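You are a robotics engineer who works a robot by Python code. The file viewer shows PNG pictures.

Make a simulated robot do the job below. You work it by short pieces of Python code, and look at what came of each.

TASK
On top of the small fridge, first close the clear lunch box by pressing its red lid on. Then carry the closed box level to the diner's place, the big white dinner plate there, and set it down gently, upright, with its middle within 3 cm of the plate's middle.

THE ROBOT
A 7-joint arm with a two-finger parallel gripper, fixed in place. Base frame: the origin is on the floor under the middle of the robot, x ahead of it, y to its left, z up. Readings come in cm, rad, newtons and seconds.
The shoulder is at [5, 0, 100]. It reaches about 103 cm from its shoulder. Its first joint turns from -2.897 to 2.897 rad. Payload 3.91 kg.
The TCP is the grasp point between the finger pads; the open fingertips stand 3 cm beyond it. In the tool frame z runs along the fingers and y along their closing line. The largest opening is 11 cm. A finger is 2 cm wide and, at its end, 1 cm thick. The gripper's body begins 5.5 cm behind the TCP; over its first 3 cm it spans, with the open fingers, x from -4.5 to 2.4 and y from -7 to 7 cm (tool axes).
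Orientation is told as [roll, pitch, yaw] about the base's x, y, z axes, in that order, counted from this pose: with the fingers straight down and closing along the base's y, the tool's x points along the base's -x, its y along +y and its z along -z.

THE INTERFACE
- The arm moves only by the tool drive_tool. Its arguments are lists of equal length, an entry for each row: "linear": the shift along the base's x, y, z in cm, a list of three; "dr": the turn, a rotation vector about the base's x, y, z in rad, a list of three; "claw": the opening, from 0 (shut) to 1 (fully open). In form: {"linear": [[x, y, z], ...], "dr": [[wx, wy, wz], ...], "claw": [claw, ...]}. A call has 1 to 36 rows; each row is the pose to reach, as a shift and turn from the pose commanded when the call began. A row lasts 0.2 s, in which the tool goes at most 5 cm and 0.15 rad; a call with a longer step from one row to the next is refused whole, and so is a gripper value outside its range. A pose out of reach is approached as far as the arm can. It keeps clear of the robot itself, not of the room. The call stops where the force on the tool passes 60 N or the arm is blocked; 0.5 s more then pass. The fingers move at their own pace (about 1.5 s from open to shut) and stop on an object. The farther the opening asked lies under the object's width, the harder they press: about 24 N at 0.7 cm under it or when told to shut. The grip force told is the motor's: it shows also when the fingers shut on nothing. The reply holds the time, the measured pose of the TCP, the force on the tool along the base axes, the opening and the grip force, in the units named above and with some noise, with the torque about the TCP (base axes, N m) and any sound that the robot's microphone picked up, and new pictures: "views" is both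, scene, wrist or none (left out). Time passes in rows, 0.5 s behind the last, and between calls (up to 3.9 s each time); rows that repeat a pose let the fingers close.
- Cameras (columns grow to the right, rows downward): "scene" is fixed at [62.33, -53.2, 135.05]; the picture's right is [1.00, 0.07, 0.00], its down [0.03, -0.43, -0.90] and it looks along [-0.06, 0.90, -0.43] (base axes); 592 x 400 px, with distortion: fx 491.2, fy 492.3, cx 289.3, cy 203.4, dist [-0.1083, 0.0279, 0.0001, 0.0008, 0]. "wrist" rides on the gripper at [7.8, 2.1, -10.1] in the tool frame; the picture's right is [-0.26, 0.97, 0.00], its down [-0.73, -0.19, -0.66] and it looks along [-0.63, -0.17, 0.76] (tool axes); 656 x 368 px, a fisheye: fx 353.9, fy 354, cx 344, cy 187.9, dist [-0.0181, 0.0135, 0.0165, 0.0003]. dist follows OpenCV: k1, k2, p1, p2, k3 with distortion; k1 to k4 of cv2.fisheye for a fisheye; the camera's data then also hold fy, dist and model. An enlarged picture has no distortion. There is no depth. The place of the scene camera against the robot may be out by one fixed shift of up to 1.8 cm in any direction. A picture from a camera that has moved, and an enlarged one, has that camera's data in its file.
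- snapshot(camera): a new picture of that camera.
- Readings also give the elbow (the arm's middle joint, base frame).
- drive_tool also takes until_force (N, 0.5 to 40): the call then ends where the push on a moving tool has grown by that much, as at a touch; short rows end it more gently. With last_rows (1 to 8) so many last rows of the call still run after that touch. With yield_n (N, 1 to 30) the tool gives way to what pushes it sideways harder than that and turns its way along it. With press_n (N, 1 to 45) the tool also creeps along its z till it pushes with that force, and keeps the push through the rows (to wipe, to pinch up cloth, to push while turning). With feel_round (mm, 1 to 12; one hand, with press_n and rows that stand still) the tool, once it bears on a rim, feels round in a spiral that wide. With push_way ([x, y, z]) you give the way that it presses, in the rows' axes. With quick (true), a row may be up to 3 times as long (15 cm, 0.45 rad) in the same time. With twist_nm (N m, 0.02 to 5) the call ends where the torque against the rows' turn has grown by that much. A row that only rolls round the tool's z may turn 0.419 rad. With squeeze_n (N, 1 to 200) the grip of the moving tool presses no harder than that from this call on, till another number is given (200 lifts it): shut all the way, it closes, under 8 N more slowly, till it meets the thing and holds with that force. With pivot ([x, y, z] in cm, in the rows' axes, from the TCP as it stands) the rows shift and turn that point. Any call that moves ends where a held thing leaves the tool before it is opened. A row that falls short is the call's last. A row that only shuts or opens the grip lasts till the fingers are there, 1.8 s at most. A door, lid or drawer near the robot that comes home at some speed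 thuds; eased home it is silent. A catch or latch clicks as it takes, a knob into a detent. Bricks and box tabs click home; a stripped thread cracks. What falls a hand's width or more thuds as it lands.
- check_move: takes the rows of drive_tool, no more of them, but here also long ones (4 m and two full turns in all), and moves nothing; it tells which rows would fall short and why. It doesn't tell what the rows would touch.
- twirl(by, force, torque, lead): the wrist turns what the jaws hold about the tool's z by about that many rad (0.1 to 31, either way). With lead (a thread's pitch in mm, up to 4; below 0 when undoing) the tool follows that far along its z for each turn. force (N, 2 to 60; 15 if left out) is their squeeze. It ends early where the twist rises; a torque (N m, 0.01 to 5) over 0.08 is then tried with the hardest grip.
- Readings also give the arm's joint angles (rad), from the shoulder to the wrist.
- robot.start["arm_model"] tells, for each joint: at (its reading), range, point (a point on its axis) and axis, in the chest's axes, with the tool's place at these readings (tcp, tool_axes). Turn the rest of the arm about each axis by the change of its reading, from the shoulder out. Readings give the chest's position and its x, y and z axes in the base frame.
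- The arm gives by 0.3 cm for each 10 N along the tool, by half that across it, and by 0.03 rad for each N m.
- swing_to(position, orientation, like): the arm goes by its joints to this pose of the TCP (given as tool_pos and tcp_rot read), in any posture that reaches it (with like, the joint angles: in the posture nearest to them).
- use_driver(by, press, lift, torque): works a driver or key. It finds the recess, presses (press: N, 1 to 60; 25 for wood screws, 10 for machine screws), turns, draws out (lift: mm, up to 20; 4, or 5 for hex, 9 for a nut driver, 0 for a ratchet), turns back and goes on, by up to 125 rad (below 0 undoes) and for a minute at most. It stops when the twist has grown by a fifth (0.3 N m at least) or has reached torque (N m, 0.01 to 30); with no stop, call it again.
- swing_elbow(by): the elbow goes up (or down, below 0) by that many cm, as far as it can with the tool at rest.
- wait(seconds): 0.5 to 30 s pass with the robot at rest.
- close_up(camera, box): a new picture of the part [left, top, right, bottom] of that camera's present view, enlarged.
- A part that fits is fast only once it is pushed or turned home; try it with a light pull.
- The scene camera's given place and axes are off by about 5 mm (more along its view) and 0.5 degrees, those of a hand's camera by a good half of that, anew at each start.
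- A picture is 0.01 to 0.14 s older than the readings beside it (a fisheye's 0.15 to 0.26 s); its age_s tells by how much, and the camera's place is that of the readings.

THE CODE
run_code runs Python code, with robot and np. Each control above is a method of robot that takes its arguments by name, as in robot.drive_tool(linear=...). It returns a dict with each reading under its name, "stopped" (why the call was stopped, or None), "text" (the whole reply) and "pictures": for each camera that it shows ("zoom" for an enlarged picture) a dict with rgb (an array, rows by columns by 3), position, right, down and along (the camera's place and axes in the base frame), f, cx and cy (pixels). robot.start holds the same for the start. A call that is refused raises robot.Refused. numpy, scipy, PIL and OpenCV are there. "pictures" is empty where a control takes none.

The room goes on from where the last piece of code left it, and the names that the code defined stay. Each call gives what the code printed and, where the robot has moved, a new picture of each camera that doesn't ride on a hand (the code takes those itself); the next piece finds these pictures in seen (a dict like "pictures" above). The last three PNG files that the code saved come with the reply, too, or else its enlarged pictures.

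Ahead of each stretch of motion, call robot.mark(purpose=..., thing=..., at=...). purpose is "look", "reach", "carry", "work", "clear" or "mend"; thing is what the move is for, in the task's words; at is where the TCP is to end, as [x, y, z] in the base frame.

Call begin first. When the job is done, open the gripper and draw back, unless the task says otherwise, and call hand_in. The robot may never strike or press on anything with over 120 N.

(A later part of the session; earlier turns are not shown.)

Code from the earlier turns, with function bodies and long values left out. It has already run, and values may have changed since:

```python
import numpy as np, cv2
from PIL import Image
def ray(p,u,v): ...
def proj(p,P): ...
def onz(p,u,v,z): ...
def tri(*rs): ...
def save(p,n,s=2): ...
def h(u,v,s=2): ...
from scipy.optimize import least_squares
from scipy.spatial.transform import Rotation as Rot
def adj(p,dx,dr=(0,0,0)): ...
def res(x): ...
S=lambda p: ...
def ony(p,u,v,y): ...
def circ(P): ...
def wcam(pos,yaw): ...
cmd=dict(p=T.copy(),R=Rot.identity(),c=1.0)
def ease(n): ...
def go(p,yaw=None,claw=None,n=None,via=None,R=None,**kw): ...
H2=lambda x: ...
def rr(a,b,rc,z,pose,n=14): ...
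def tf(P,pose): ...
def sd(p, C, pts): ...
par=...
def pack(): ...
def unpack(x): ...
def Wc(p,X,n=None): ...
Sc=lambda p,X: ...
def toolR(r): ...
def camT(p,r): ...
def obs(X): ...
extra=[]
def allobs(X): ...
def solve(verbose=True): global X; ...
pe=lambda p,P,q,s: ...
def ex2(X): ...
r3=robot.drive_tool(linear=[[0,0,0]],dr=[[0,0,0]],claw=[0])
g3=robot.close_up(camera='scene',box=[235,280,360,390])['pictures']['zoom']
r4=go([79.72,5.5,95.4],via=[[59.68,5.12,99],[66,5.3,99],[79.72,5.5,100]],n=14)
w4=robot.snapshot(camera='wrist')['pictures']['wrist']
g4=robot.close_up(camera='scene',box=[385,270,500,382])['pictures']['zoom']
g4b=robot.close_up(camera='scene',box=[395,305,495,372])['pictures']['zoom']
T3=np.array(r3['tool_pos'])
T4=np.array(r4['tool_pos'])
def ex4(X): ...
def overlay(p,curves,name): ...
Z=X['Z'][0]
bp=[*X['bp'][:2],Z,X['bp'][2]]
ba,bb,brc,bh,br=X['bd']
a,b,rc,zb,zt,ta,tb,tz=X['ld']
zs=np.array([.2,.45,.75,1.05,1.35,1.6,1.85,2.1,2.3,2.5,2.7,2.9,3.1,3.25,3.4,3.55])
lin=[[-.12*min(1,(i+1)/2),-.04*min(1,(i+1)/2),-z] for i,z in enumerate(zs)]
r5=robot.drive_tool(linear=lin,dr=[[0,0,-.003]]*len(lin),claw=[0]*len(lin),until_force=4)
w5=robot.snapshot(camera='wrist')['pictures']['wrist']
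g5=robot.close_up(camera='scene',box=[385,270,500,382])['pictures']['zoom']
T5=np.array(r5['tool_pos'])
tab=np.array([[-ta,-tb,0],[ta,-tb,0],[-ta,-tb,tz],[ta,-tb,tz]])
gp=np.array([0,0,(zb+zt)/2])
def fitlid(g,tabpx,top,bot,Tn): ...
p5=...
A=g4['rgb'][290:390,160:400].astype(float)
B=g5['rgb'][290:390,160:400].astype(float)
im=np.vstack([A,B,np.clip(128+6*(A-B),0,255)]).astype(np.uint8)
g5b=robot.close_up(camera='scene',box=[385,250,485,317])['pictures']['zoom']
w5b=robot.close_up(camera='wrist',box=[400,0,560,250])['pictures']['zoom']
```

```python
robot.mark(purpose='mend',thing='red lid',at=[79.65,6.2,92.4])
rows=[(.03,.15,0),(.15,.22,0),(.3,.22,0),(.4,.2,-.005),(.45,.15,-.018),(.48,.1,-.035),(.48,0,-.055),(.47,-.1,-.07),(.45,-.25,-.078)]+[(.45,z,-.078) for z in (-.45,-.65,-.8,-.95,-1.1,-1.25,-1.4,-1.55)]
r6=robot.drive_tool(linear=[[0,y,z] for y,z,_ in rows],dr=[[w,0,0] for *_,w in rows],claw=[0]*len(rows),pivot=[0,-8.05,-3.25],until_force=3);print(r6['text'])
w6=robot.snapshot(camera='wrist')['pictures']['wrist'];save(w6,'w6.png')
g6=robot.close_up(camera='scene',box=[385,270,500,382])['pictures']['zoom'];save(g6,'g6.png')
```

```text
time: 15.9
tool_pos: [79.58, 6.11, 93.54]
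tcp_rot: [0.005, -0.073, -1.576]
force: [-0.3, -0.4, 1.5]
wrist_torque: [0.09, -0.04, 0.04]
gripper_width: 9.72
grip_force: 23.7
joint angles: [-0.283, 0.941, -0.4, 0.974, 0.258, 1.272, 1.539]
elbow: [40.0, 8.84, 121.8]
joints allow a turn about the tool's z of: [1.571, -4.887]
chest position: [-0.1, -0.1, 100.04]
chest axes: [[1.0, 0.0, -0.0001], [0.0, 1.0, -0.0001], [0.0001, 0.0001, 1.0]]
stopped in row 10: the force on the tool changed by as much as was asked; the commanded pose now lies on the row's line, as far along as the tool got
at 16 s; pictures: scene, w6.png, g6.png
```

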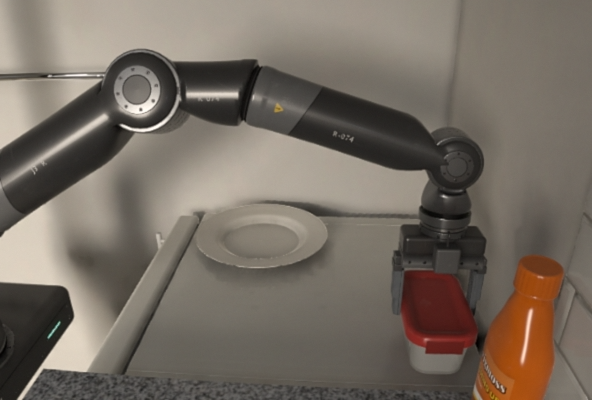

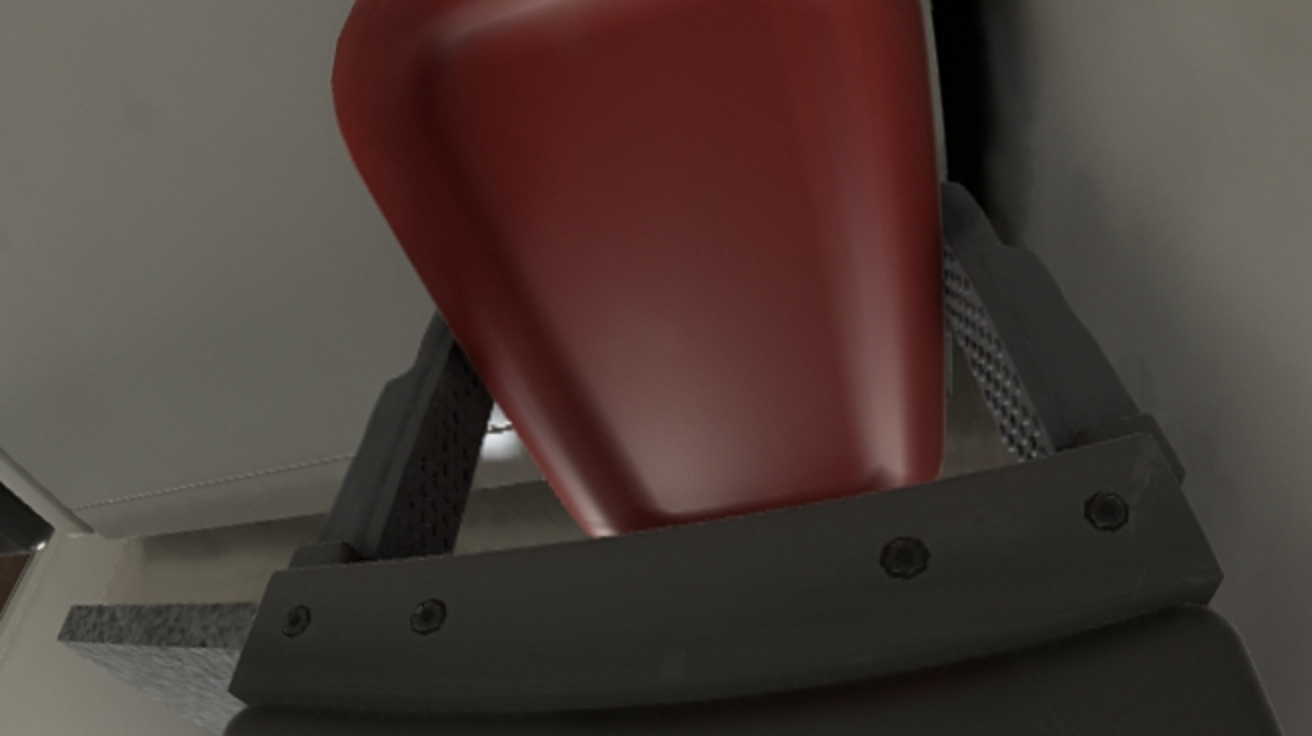

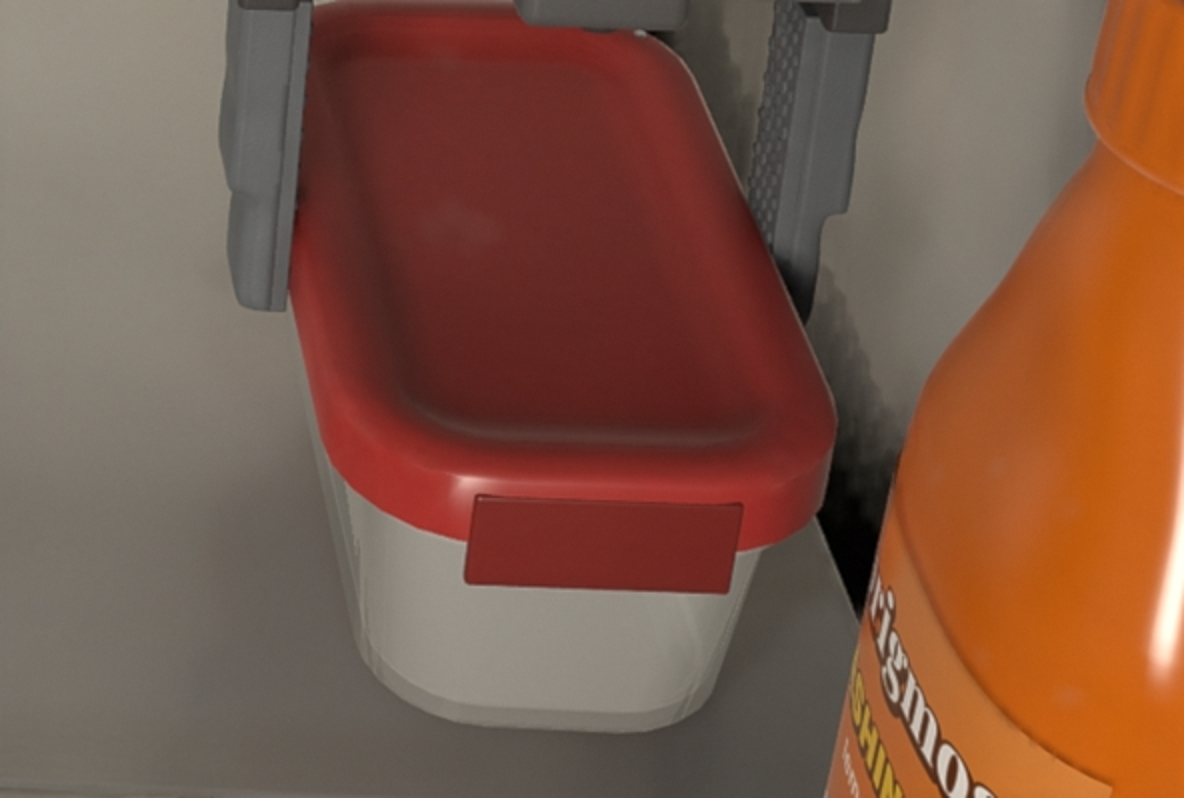

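```python
T6=np.array(r6['tool_pos'])
p6=fitlid(g6,[(465,582),(729,594),(478,495),(743,505)],[(692,75),(755,225),(825,385)],[(289,305),(322,440),(335,469),(387,512),(427,532),(778,545),(808,530)],T6+[0,-.15,0])
print('tabs',tf([[0,-tb,0],[0,tb,0]],p6),'skirt',tf([[0,-b,zb],[0,b,zb]],p6))
def shift(A,B,box):
    g=lambda p:cv2.GaussianBlur(cv2.cvtColor(p['rgb'],cv2.COLOR_RGB2GRAY).astype(np.float32),(0,0),.8)
    hp=lambda I:cv2.resize(I-cv2.GaussianBlur(I,(0,0),4),None,fx=4,fy=4,interpolation=cv2.INTER_CUBIC)
    a_,b_=hp(g(A)),hp(g(B));x0,y0,x1,y1=[4*v for v in box]
    m=cv2.matchTemplate(b_[y0-60:y1+30,x0-40:x1+40],a_[y0:y1,x0:x1],cv2.TM_CCOEFF_NORMED);_,v,_,l=cv2.minMaxLoc(m)
    d=(np.array(l)-[40,60])/4;c=np.array([(box[0]+box[2])/2,(box[1]+box[3])/2])
    return d,v,onz(Sc(B,X),*(c+d),Z)-onz(Sc(A,X),*c,Z)
for bx in ([178,330,260,380],[300,335,370,382]):print(shift(g4,g5,bx),shift(g4,g6,bx))
```

```text
[79.62   5.999 89.88   0.002 -0.008 -0.001] [ 0.   0.5 -0.7  0.3 -0.2  0.1  0.5  0.6  0.9 -0.5 -0.4  1.4  0.1  0.3
 -0.4  0.6  0.7  1.4  0.  -0.5  0.  -0.2]
tabs [[79.636 -2.36  89.944]
 [79.603 14.358 89.817]] skirt [[79.635 -2.289 90.909]
 [79.603 14.302 90.783]]
(array([ 0., -2.]), 0.9883166551589966, array([0.019, 0.112, 0.   ])) (array([-2.25, -9.5 ]), 0.985794186592102, array([-0.001,  0.53 ,  0.   ]))
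(array([ 0., -2.]), 0.982832133769989, array([0.026, 0.112, 0.   ])) (array([-2.75, -9.5 ]), 0.9857131838798523, array([0.012, 0.528, 0.   ]))
at 16 s; pictures: none, as the robot has not moved
```

```python
robot.mark(purpose='work',thing='red lid',at=[79.6,6.1,92.3])
n=16
r7=robot.drive_tool(linear=[[0,0,-.14*(i+1)] for i in range(n)],dr=[[0,0,0]]*n,claw=[0]*n,until_force=28);print(r7['text'])
w7=robot.snapshot(camera='wrist')['pictures']['wrist'];save(w7,'w7.png')
g7=robot.close_up(camera='scene',box=[385,270,500,382])['pictures']['zoom'];save(g7,'g7.png')
```

```text
time: 19.3
tool_pos: [79.72, 6.08, 92.09]
tcp_rot: [0.0, -0.079, -1.578]
force: [-0.7, -0.4, 15.6]
wrist_torque: [-0.08, 0.21, 0.05]
gripper_width: 9.72
grip_force: 24.1
joint angles: [-0.284, 0.958, -0.398, 0.977, 0.257, 1.258, 1.543]
elbow: [40.49, 8.91, 121.45]
joints allow a turn about the tool's z of: [1.571, -5.061]
chest position: [-0.13, -0.11, 100.04]
chest axes: [[1.0, 0.0, 0.0004], [0.0, 1.0, 0.0], [-0.0004, 0.0, 1.0]]
heard: snap
at 19 s; pictures: scene, w7.png, g7.png
```

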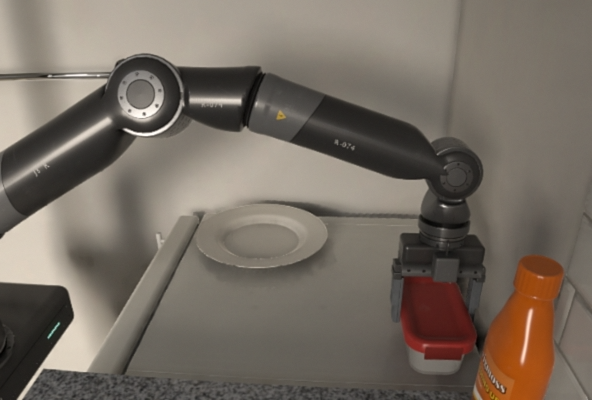

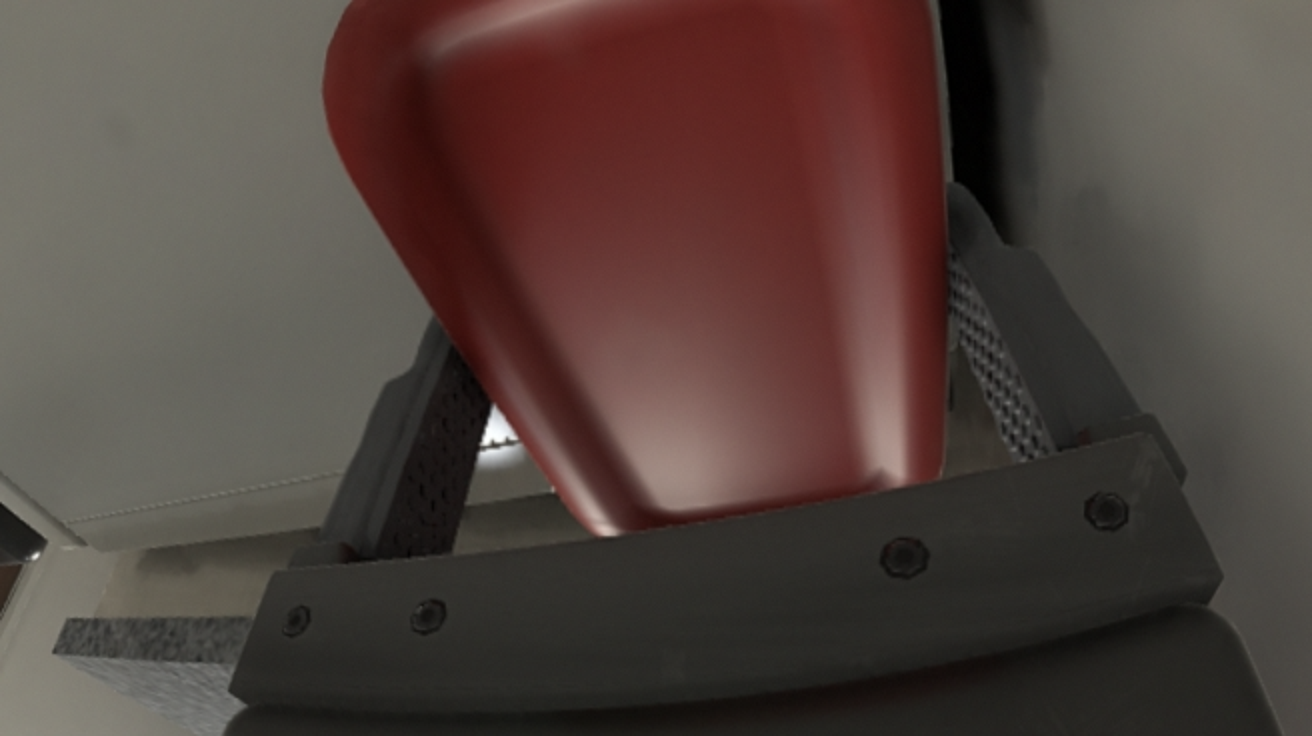

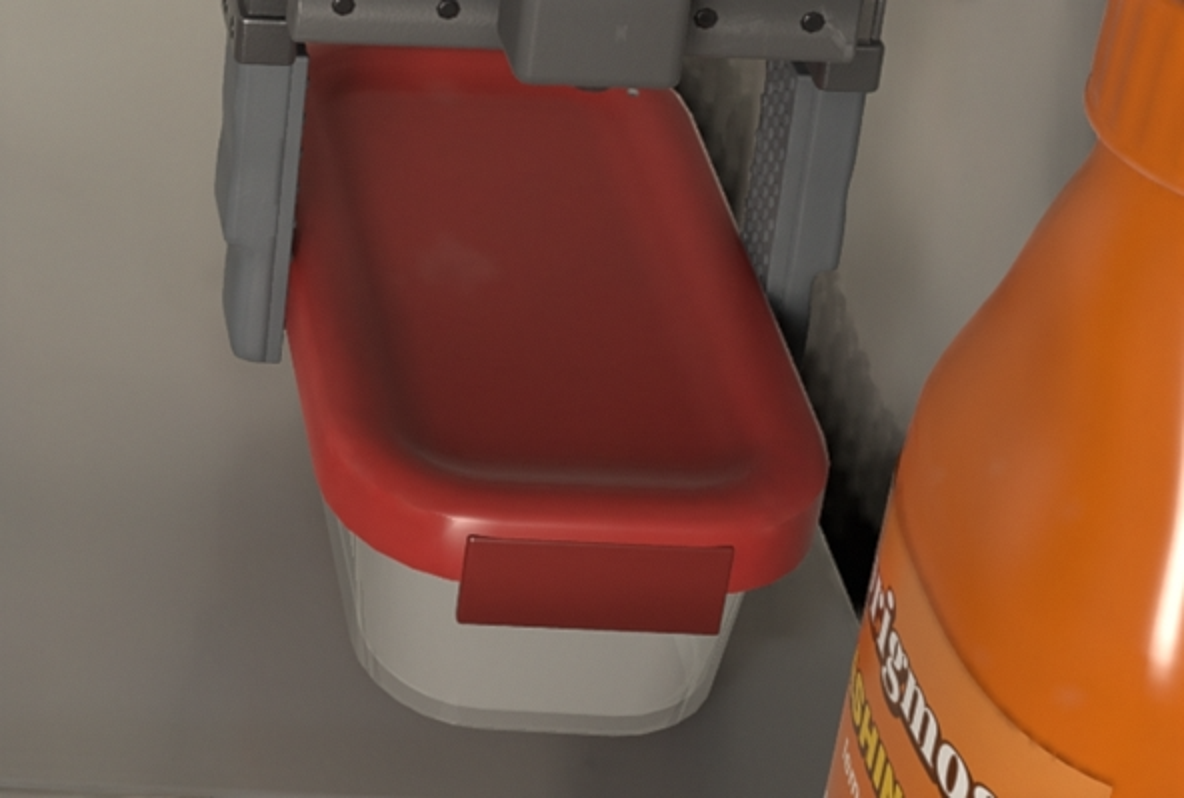

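```python
T7=np.array(r7['tool_pos'])
p7=fitlid(g7,[(457,622),(719,635),(468,535),(733,547)],[(688,110),(750,258),(818,425)],[(287,350),(319,480),(332,510),(380,553),(420,572),(770,585),(800,568)],T7+[0,-.15,.3])
print('tabs',tf([[0,-tb,0],[0,tb,0]],p7))
for bx in ([178,330,260,380],[300,335,370,382]):print(shift(g4,g7,bx))
# far end vs near end sinking, from the lid's top features
def sh2(A,B,box):
    g=lambda p:p['rgb'][...,0].astype(np.float32)-p['rgb'][...,1]
    a_,b_=[cv2.resize(cv2.GaussianBlur(g(I),(0,0),1),None,fx=4,fy=4) for I in (A,B)];x0,y0,x1,y1=[4*v for v in box]
    m=cv2.matchTemplate(b_[y0:y1+120,x0-40:x1+40],a_[y0:y1,x0:x1],cv2.TM_CCOEFF_NORMED);_,v,_,l=cv2.minMaxLoc(m);return (np.array(l)-[40,0])/4,v
print(sh2(g6,g7,[165,15,250,50]),proj(Sc(g7,X),[78,12.5,91])-proj(Sc(g7,X),[78,12.5,92]))
print(sh2(g6,g7,[195,195,390,240]),proj(Sc(g7,X),[79.6,-1,91.5])-proj(Sc(g7,X),[79.6,-1,92.5]))
```

```text
[79.694  6.021 88.833 -0.011 -0.01  -0.003] [-0.1  0.1 -0.5  0.3  0.4  0.1  0.4  0.6  0.6  0.2  0.1  1.8 -0.7 -0.2
  0.3  0.7  0.3  0.6 -0.7  0.1  0.7 -0.6]
tabs [[79.602 -2.337 88.917]
 [79.786 14.379 88.749]]
(array([-4., -8.]), 0.9572378993034363, array([-0.087,  0.44 ,  0.   ]))
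(array([-4.75, -7.75]), 0.9549408555030823, array([-0.093,  0.423,  0.   ]))
(array([-1.25, 16.25]), 0.9972334504127502) [[-2.256 18.137]]
(array([-2.5, 20.5]), 0.9982031583786011) [[-3.35  20.402]]
at 19 s; pictures: none, as the robot has not moved
```

```python
robot.mark(purpose='work',thing='red lid',at=[79.6,6.1,94.6])
s=ease(6)
r8=robot.drive_tool(linear=[[0,0,3.2*x] for x in s],dr=[[0,0,0]]*6,claw=[0]*6);print(r8['text'])
w8=robot.snapshot(camera='wrist')['pictures']['wrist'];save(w8,'w8.png')
g8=robot.close_up(camera='scene',box=[385,270,500,382])['pictures']['zoom'];save(g8,'g8.png')
```

```text
time: 20.8
tool_pos: [79.76, 6.07, 94.41]
tcp_rot: [0.0, -0.078, -1.578]
force: [-0.5, -0.1, -1.2]
wrist_torque: [0.01, 0.04, 0.01]
gripper_width: 9.72
grip_force: 24.5
joint angles: [-0.281, 0.939, -0.4, 0.951, 0.253, 1.302, 1.545]
elbow: [40.24, 8.44, 121.68]
joints allow a turn about the tool's z of: [1.571, -4.887]
chest position: [-0.1, -0.1, 100.04]
chest axes: [[1.0, 0.0, -0.0001], [0.0, 1.0, 0.0], [0.0001, 0.0, 1.0]]
at 21 s; pictures: scene, w8.png, g8.png
```

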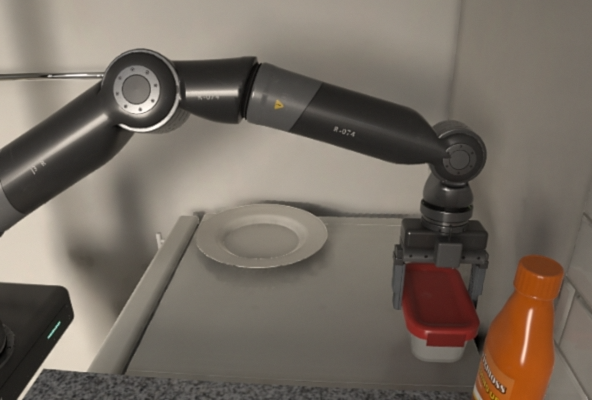

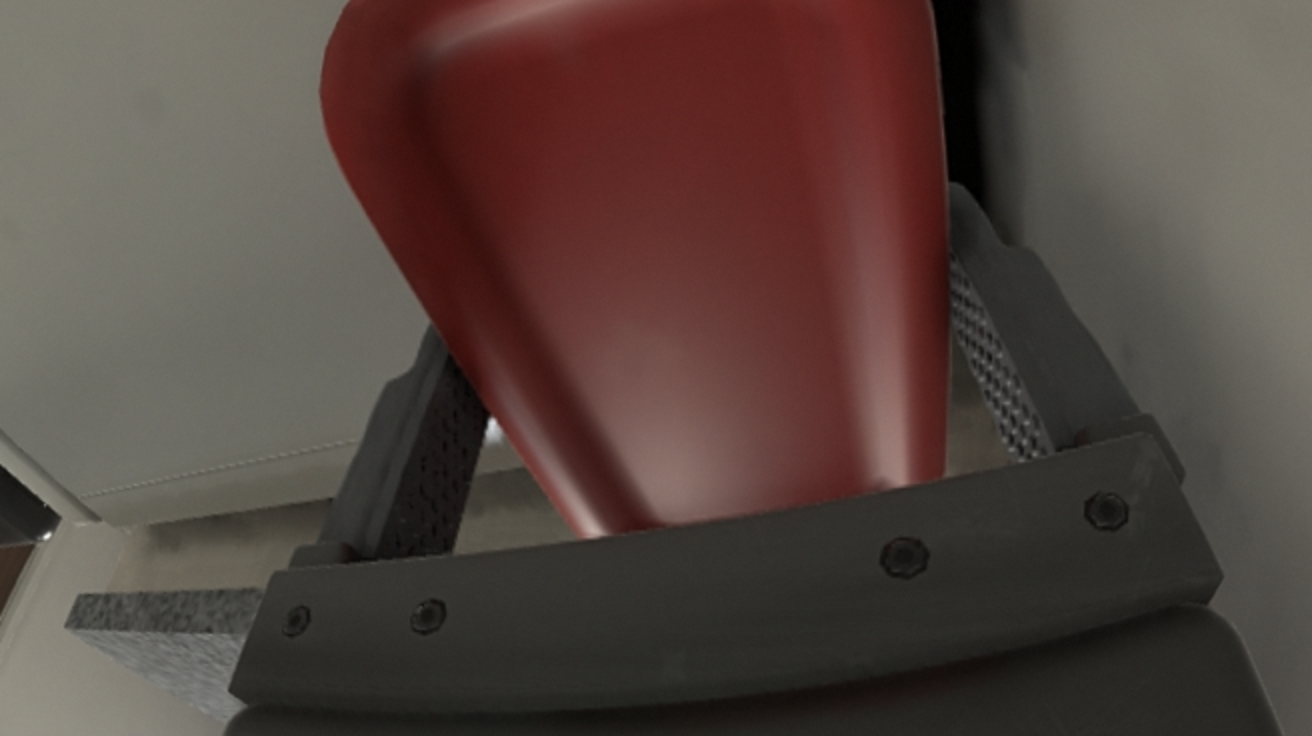

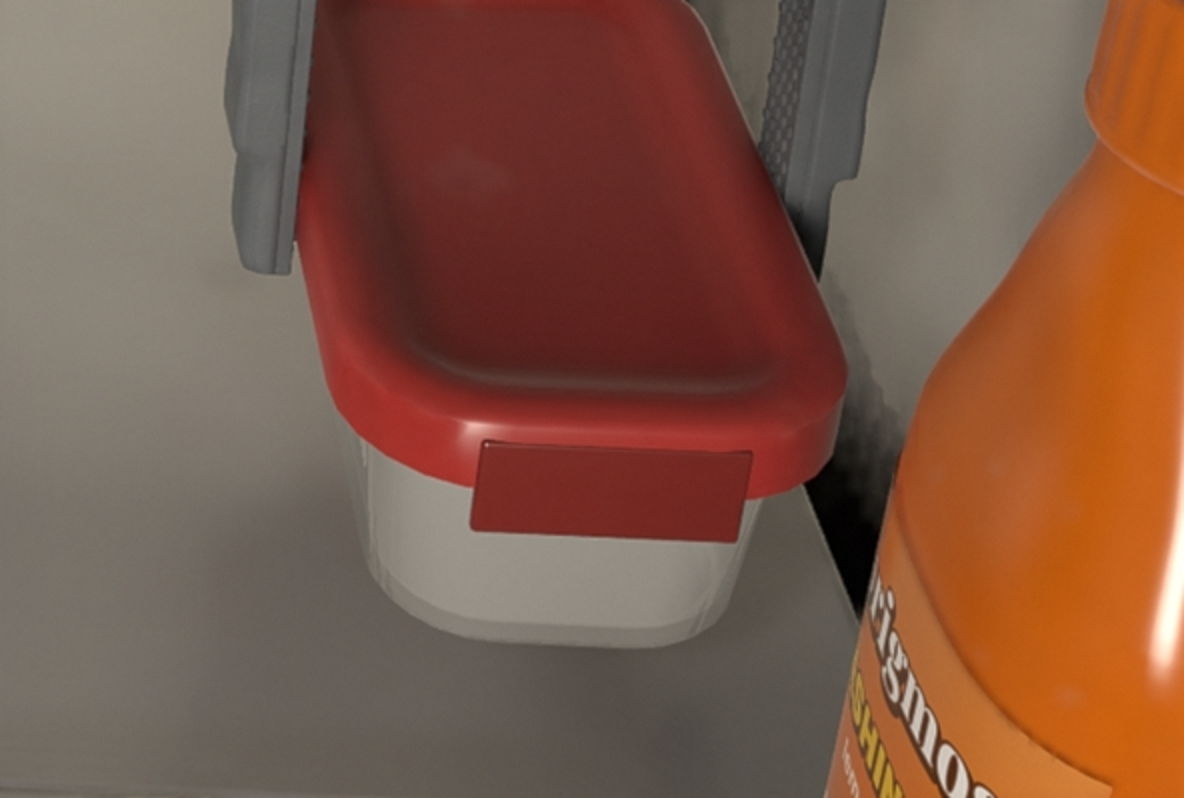

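```python
T8=np.array(r8['tool_pos'])
p8=fitlid(g8,[(470,529),(738,542),(484,440),(753,452)],[(698,20),(765,175),(835,325)],[(299,255),(330,385),(343,416),(393,458),(433,478),(790,492),(820,476)],T8+[0,-.15,.35])
cmd['p']=T8.copy();cmd['R']=Rot.from_euler('xyz',r8['tcp_rot'])
tilt=float(np.clip(p8[4]-p7[4],-.02,.02));print('tilt',tilt)
tgt=np.array([X['pl'][0],X['pl'][1]+.08,94.2])
robot.mark(purpose='carry',thing='closed lunch box',at=[float(tgt[0]),float(tgt[1]),92.7])
r9=go(tgt,R=Rot.from_euler('x',-tilt)*cmd['R'],via=[[78.5,7,101],[62,24,101],[tgt[0],tgt[1],102]],n=22)
w9=robot.snapshot(camera='wrist')['pictures']['wrist'];save(w9,'w9.png')
g9=robot.close_up(camera='scene',box=[190,175,335,275])['pictures']['zoom'];save(g9,'g9.png')
```

```text
[79.702  6.02  91.13  -0.009 -0.011 -0.   ] [ 0.8  0.3 -0.6  0.5  0.1 -0.1  0.2  0.5  0.7 -1.4  0.3  0.7 -0.6 -0.1
 -0.3  0.7  0.6  0.9 -0.9  0.2  0.2 -0.1]
tilt -0.000911409526696369
time: 25.5
tool_pos: [50.46, 34.94, 94.23]
tcp_rot: [0.0, -0.078, -1.578]
force: [0.2, 0.3, 0.1]
wrist_torque: [-0.01, 0.0, -0.03]
gripper_width: 9.72
grip_force: 23.8
joint angles: [-0.956, 0.525, -0.374, 1.7, 0.147, 0.998, 2.121]
elbow: [20.01, 18.95, 134.6]
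joints allow a turn about the tool's z of: [1.571, -6.109]
chest position: [-0.1, -0.1, 100.04]
chest axes: [[1.0, 0.0, -0.0001], [0.0, 1.0, -0.0001], [0.0001, 0.0001, 1.0]]
at 26 s; pictures: scene, w9.png, g9.png
```

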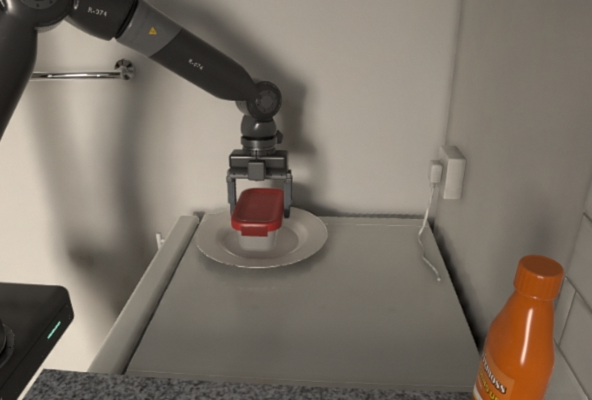

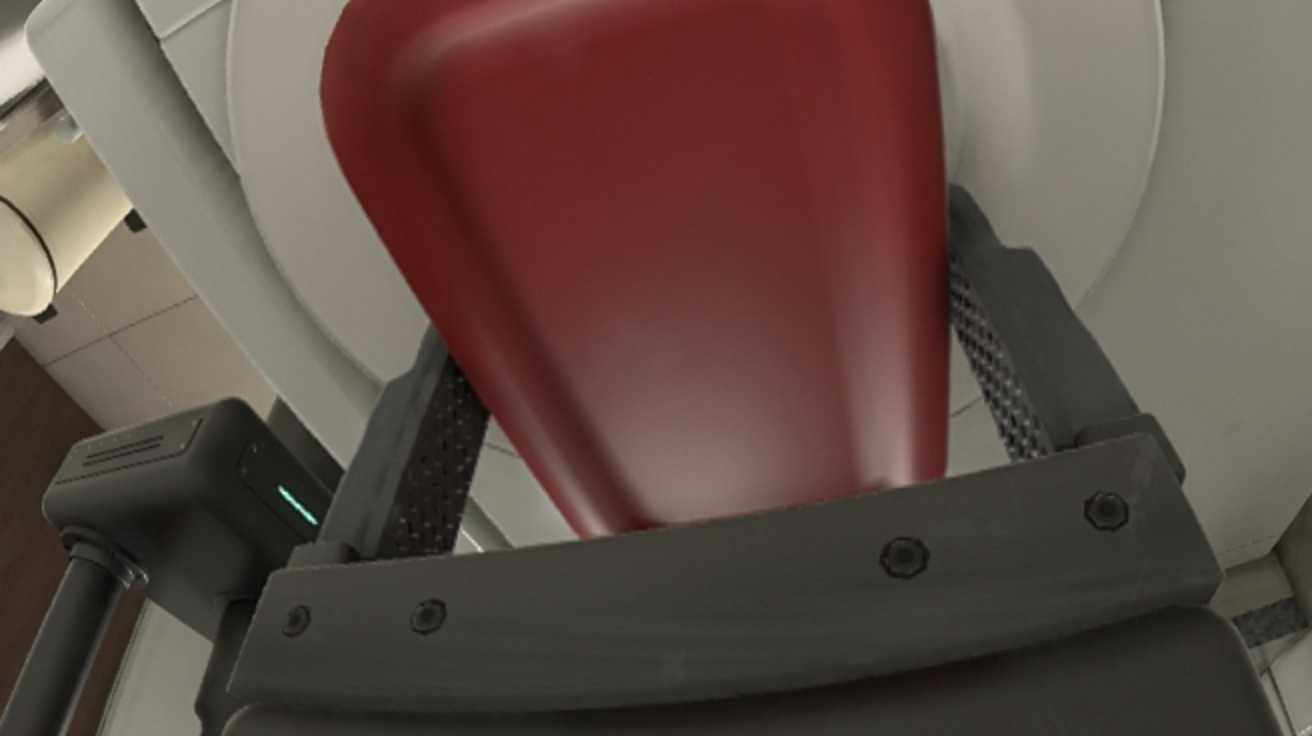

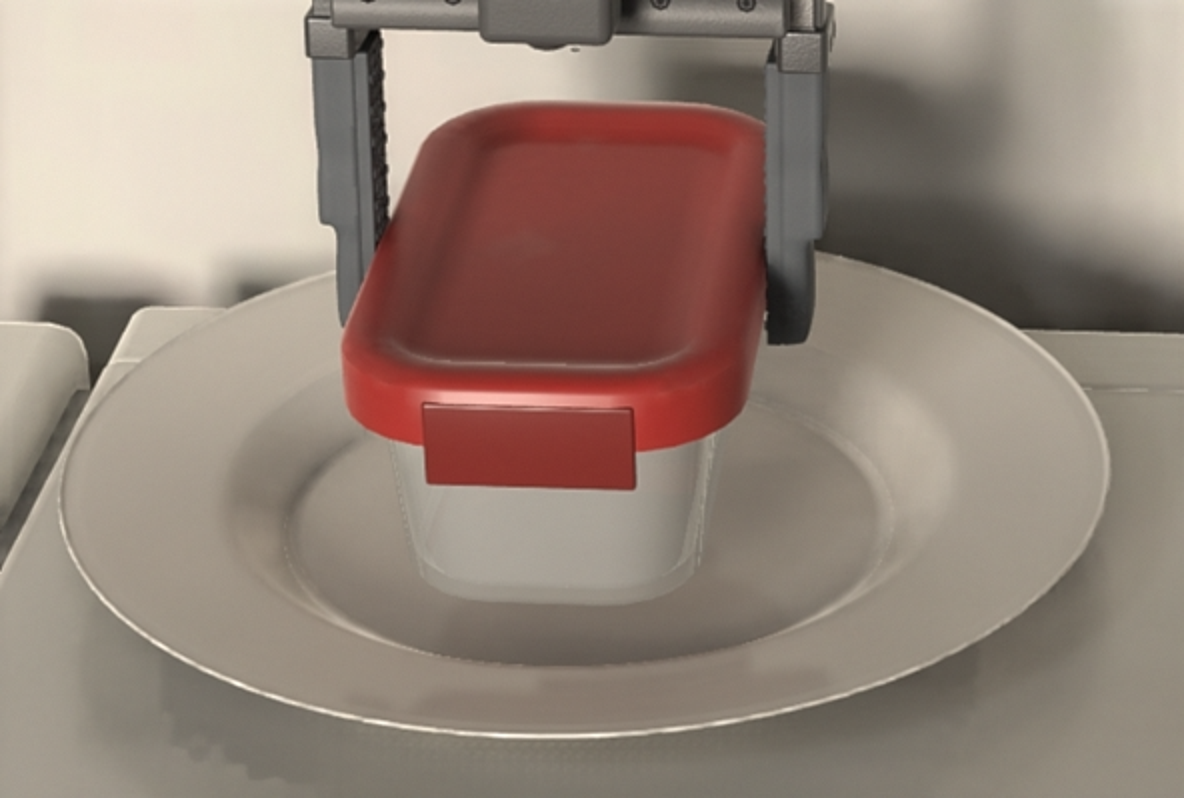

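```python
T9=np.array(r9['tool_pos'])
c9=circ([onz(Wc(w9,X),*h(*q),X['pl'][3]) for q in [(232,10),(226,90),(241,180),(305,310),(375,380),(505,450),(965,408),(1150,170),(1164,70),(1158,5)]]);print('plate',c9)
p9=fitlid(g9,[(427,484),(636,490),(423,404),(634,409)],[(424,142),(385,240),(344,338)],[(352,412),(392,437),(675,445),(728,424)],T9+[0,-.15,.35])
d=c9[0]-p9[:2];print('offset',d)
if np.linalg.norm(d)<.6:
    robot.mark(purpose='carry',thing='closed lunch box',at=[float(c9[0][0]),float(c9[0][1]),92.7])
    zs=np.cumsum([.15,.25,.25,.22,.18,.15,.12]+[.1]*9)
    lin=[[d[0]*min(1,(i+1)/3),d[1]*min(1,(i+1)/3),-z] for i,z in enumerate(zs)]
    r10=robot.drive_tool(linear=lin,dr=[[0,0,0]]*len(lin),claw=[0]*len(lin),until_force=3);print(r10['text'])
    g10=robot.close_up(camera='scene',box=[190,175,335,275])['pictures']['zoom'];save(g10,'g10.png')
```

```text
plate (array([50.749, 34.984]), np.float64(13.275782264799016))
[50.466 34.929 91.006 -0.011  0.006 -0.003] [ 0.5 -0.6  0.2 -0.2  0.2 -0.8 -0.2  0.   0.4 -0.8 -0.4 -0.3 -0.5 -0.9
 -0.7 -0.3  0.3  0.6 -0.5]
offset [0.283 0.054]
time: 28.3
tool_pos: [50.72, 35.03, 92.84]
tcp_rot: [0.0, -0.078, -1.578]
force: [0.2, -0.4, -1.2]
wrist_torque: [-0.01, 0.0, 0.0]
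gripper_width: 9.72
grip_force: 24.0
joint angles: [-0.949, 0.55, -0.368, 1.702, 0.154, 0.974, 2.114]
elbow: [20.59, 19.78, 134.0]
joints allow a turn about the tool's z of: [1.571, -6.109]
chest position: [-0.1, -0.1, 100.04]
chest axes: [[1.0, 0.0, -0.0001], [0.0, 1.0, -0.0001], [0.0001, 0.0001, 1.0]]
stopped in row 11: the force on the tool changed by as much as was asked; the commanded pose now lies on the row's line, as far along as the tool got
at 28 s; pictures: scene, g10.png
```

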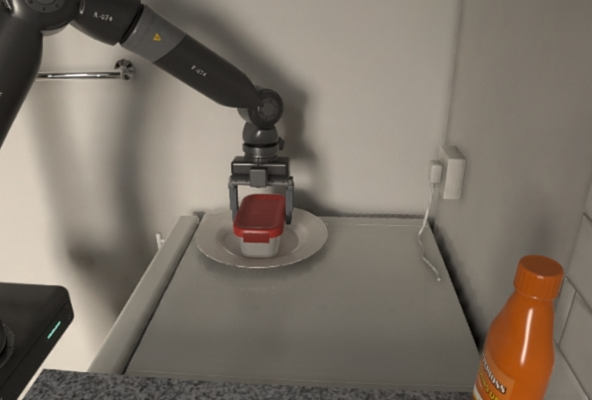

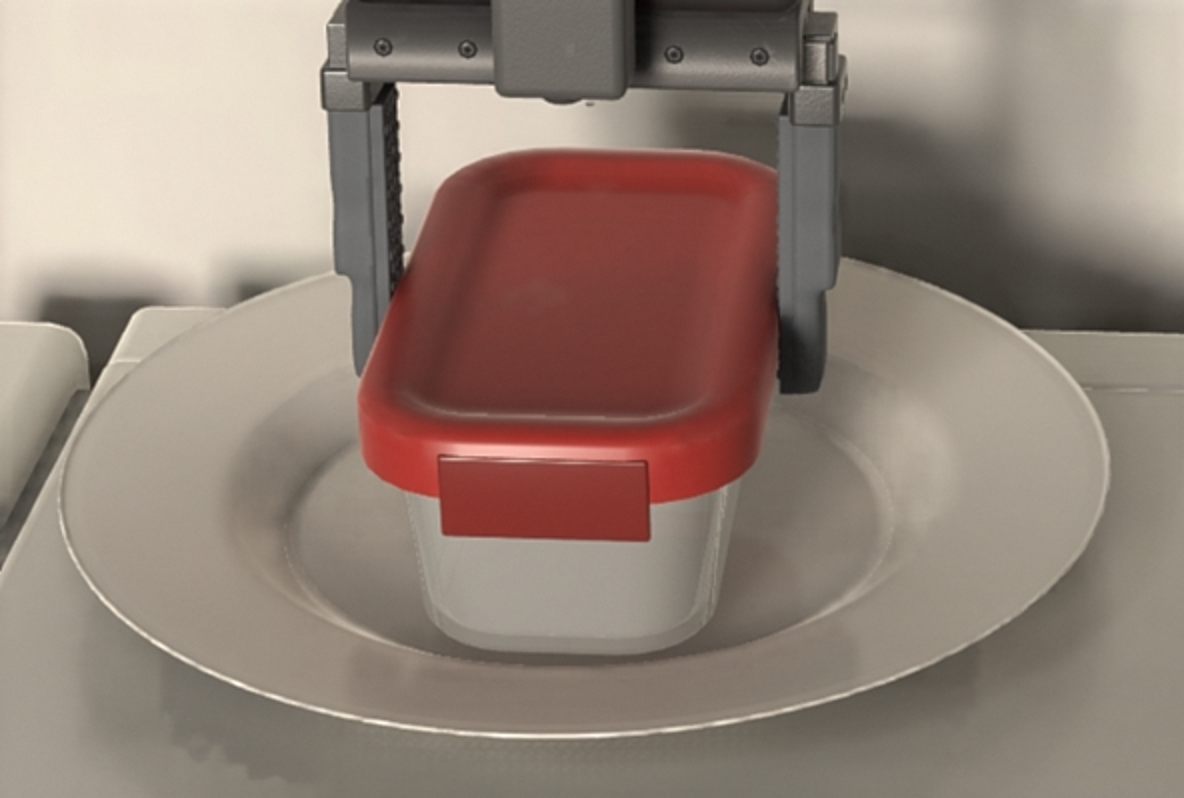

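```python
robot.mark(purpose='clear',thing='closed lunch box',at=[50.7,35,106.8])
s=ease(9)
lin=[[0,0,-.08]]*4+[[0,0,-.08+14*x] for x in s]
dr=[[0,0,0]]*4+[[.078*max(0,(x-.25)/.75),0,0] for x in s]
r11=robot.drive_tool(linear=lin,dr=dr,claw=[1]*len(lin));print(r11['text'])
w11=robot.snapshot(camera='wrist')['pictures']['wrist'];save(w11,'w11.png')
g11=robot.close_up(camera='scene',box=[190,175,335,275])['pictures']['zoom'];save(g11,'g11.png')
```

```text
time: 31.6
tool_pos: [50.65, 34.91, 106.61]
tcp_rot: [-0.002, 0.001, -1.577]
force: [0.0, -0.9, 0.3]
wrist_torque: [-0.02, 0.02, 0.0]
gripper_width: 10.99
grip_force: 0.0
joint angles: [-0.937, 0.389, -0.377, 1.564, 0.152, 1.22, 2.11]
elbow: [17.62, 14.7, 137.79]
joints allow a turn about the tool's z of: [1.571, -5.411]
chest position: [-0.1, -0.1, 100.04]
chest axes: [[1.0, 0.0, -0.0001], [0.0, 1.0, 0.0], [0.0001, 0.0, 1.0]]
at 32 s; pictures: scene, w11.png, g11.png
```

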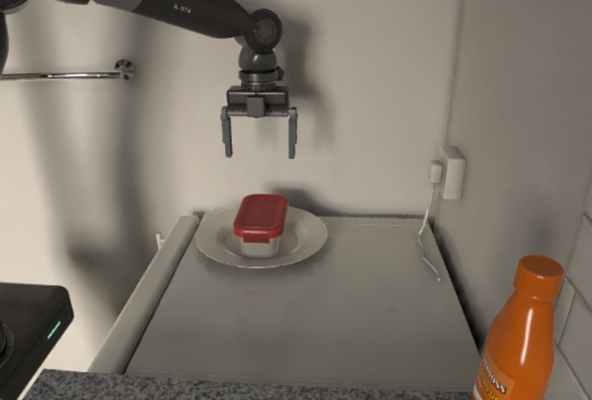

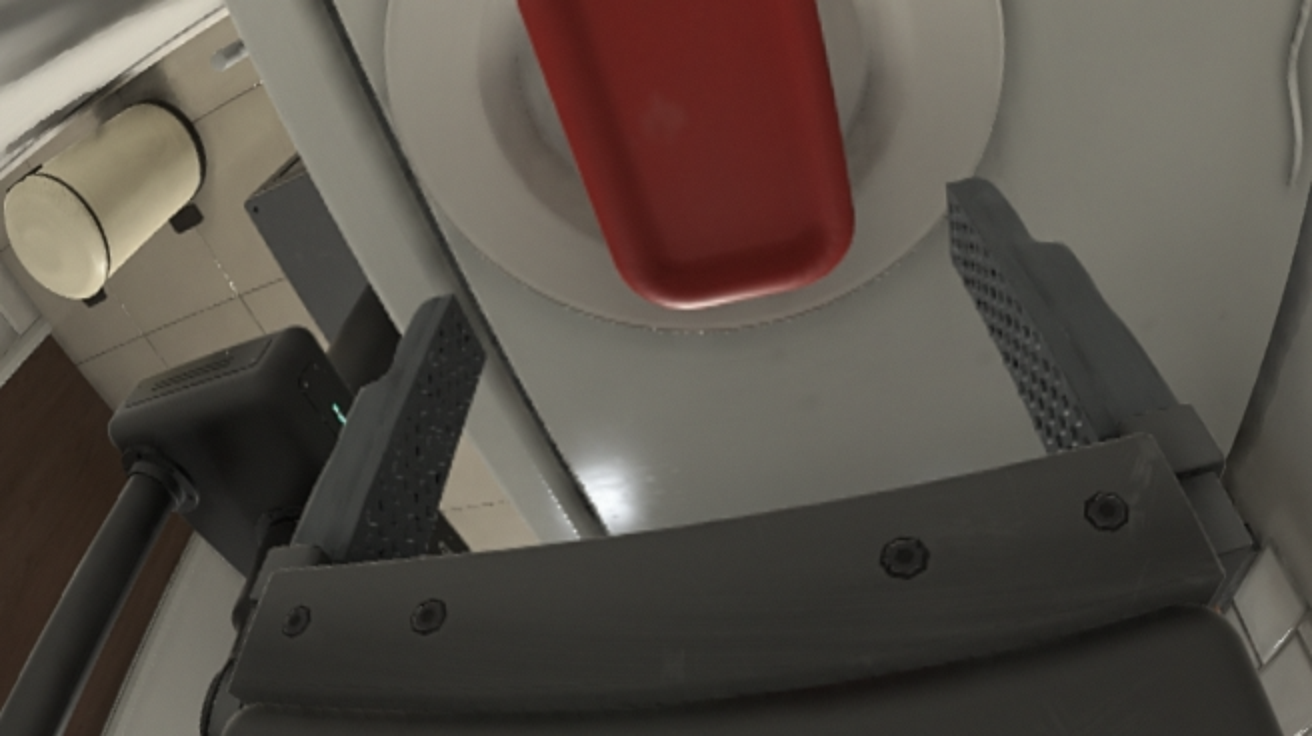

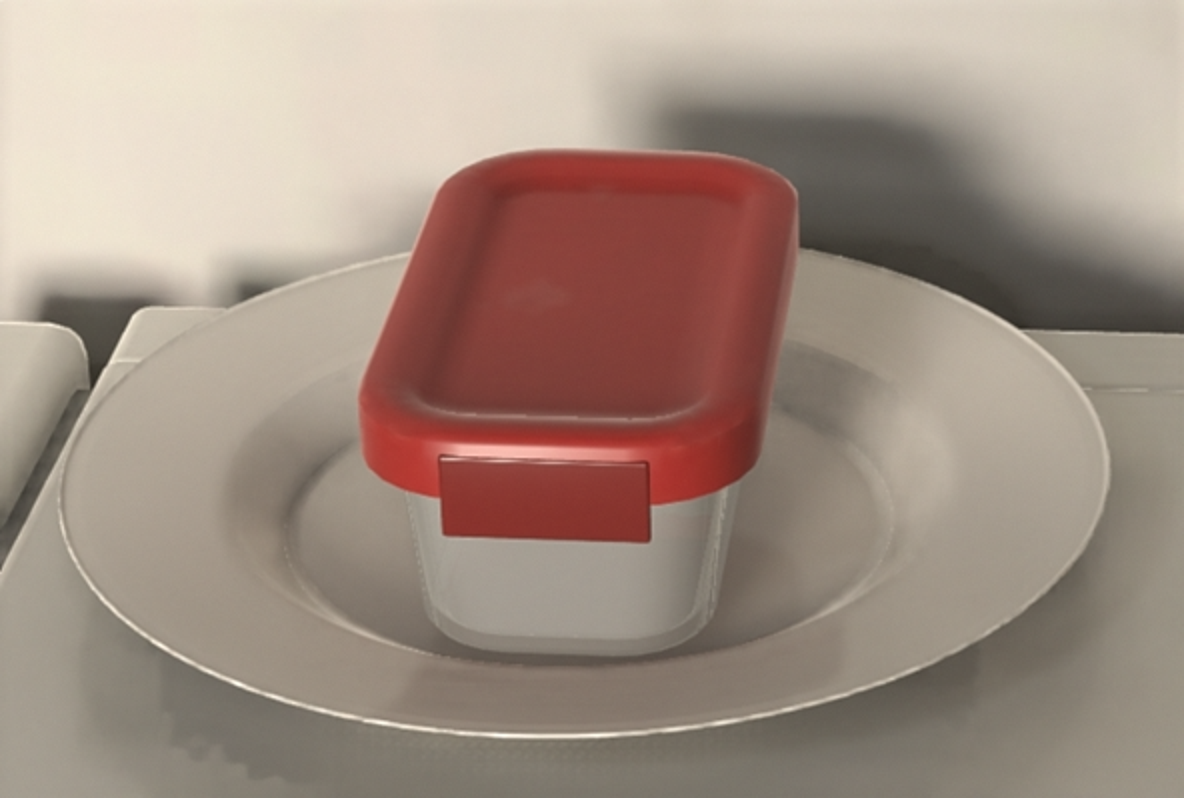

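```python
p11=fitlid(g11,[(443,535),(650,542),(440,455),(649,461)],[(438,192),(400,290),(360,392)],[(368,464),(408,489),(690,497),(742,475)],np.array(r10['tool_pos'])+[0,-.15,.3])
cs=circ([onz(Sc(g11,X),*h(*q),X['pl'][3]) for q in [(58,500),(560,738),(1111,470),(1022,329),(228,307),(830,253),(390,255)]])
print('plate',cs,'offset',p11[:2]-cs[0],'tilt deg',np.degrees(p11[4:]))
```

```text
[50.748 35.    89.524 -0.009 -0.002 -0.001] [ 0.4 -0.5  0.4 -0.5 -0.2 -0.3 -0.2  0.   0.3 -0.6 -0.4 -0.1 -0.2 -0.6
 -0.9 -0.1  0.2  0.3 -0.3]
plate (array([50.547, 34.847]), np.float64(13.527057101804377)) offset [0.201 0.152] tilt deg [-0.128 -0.082]
at 32 s; pictures: none, as the robot has not moved
```

Request:
hand_in()

```text
Handed in.
```

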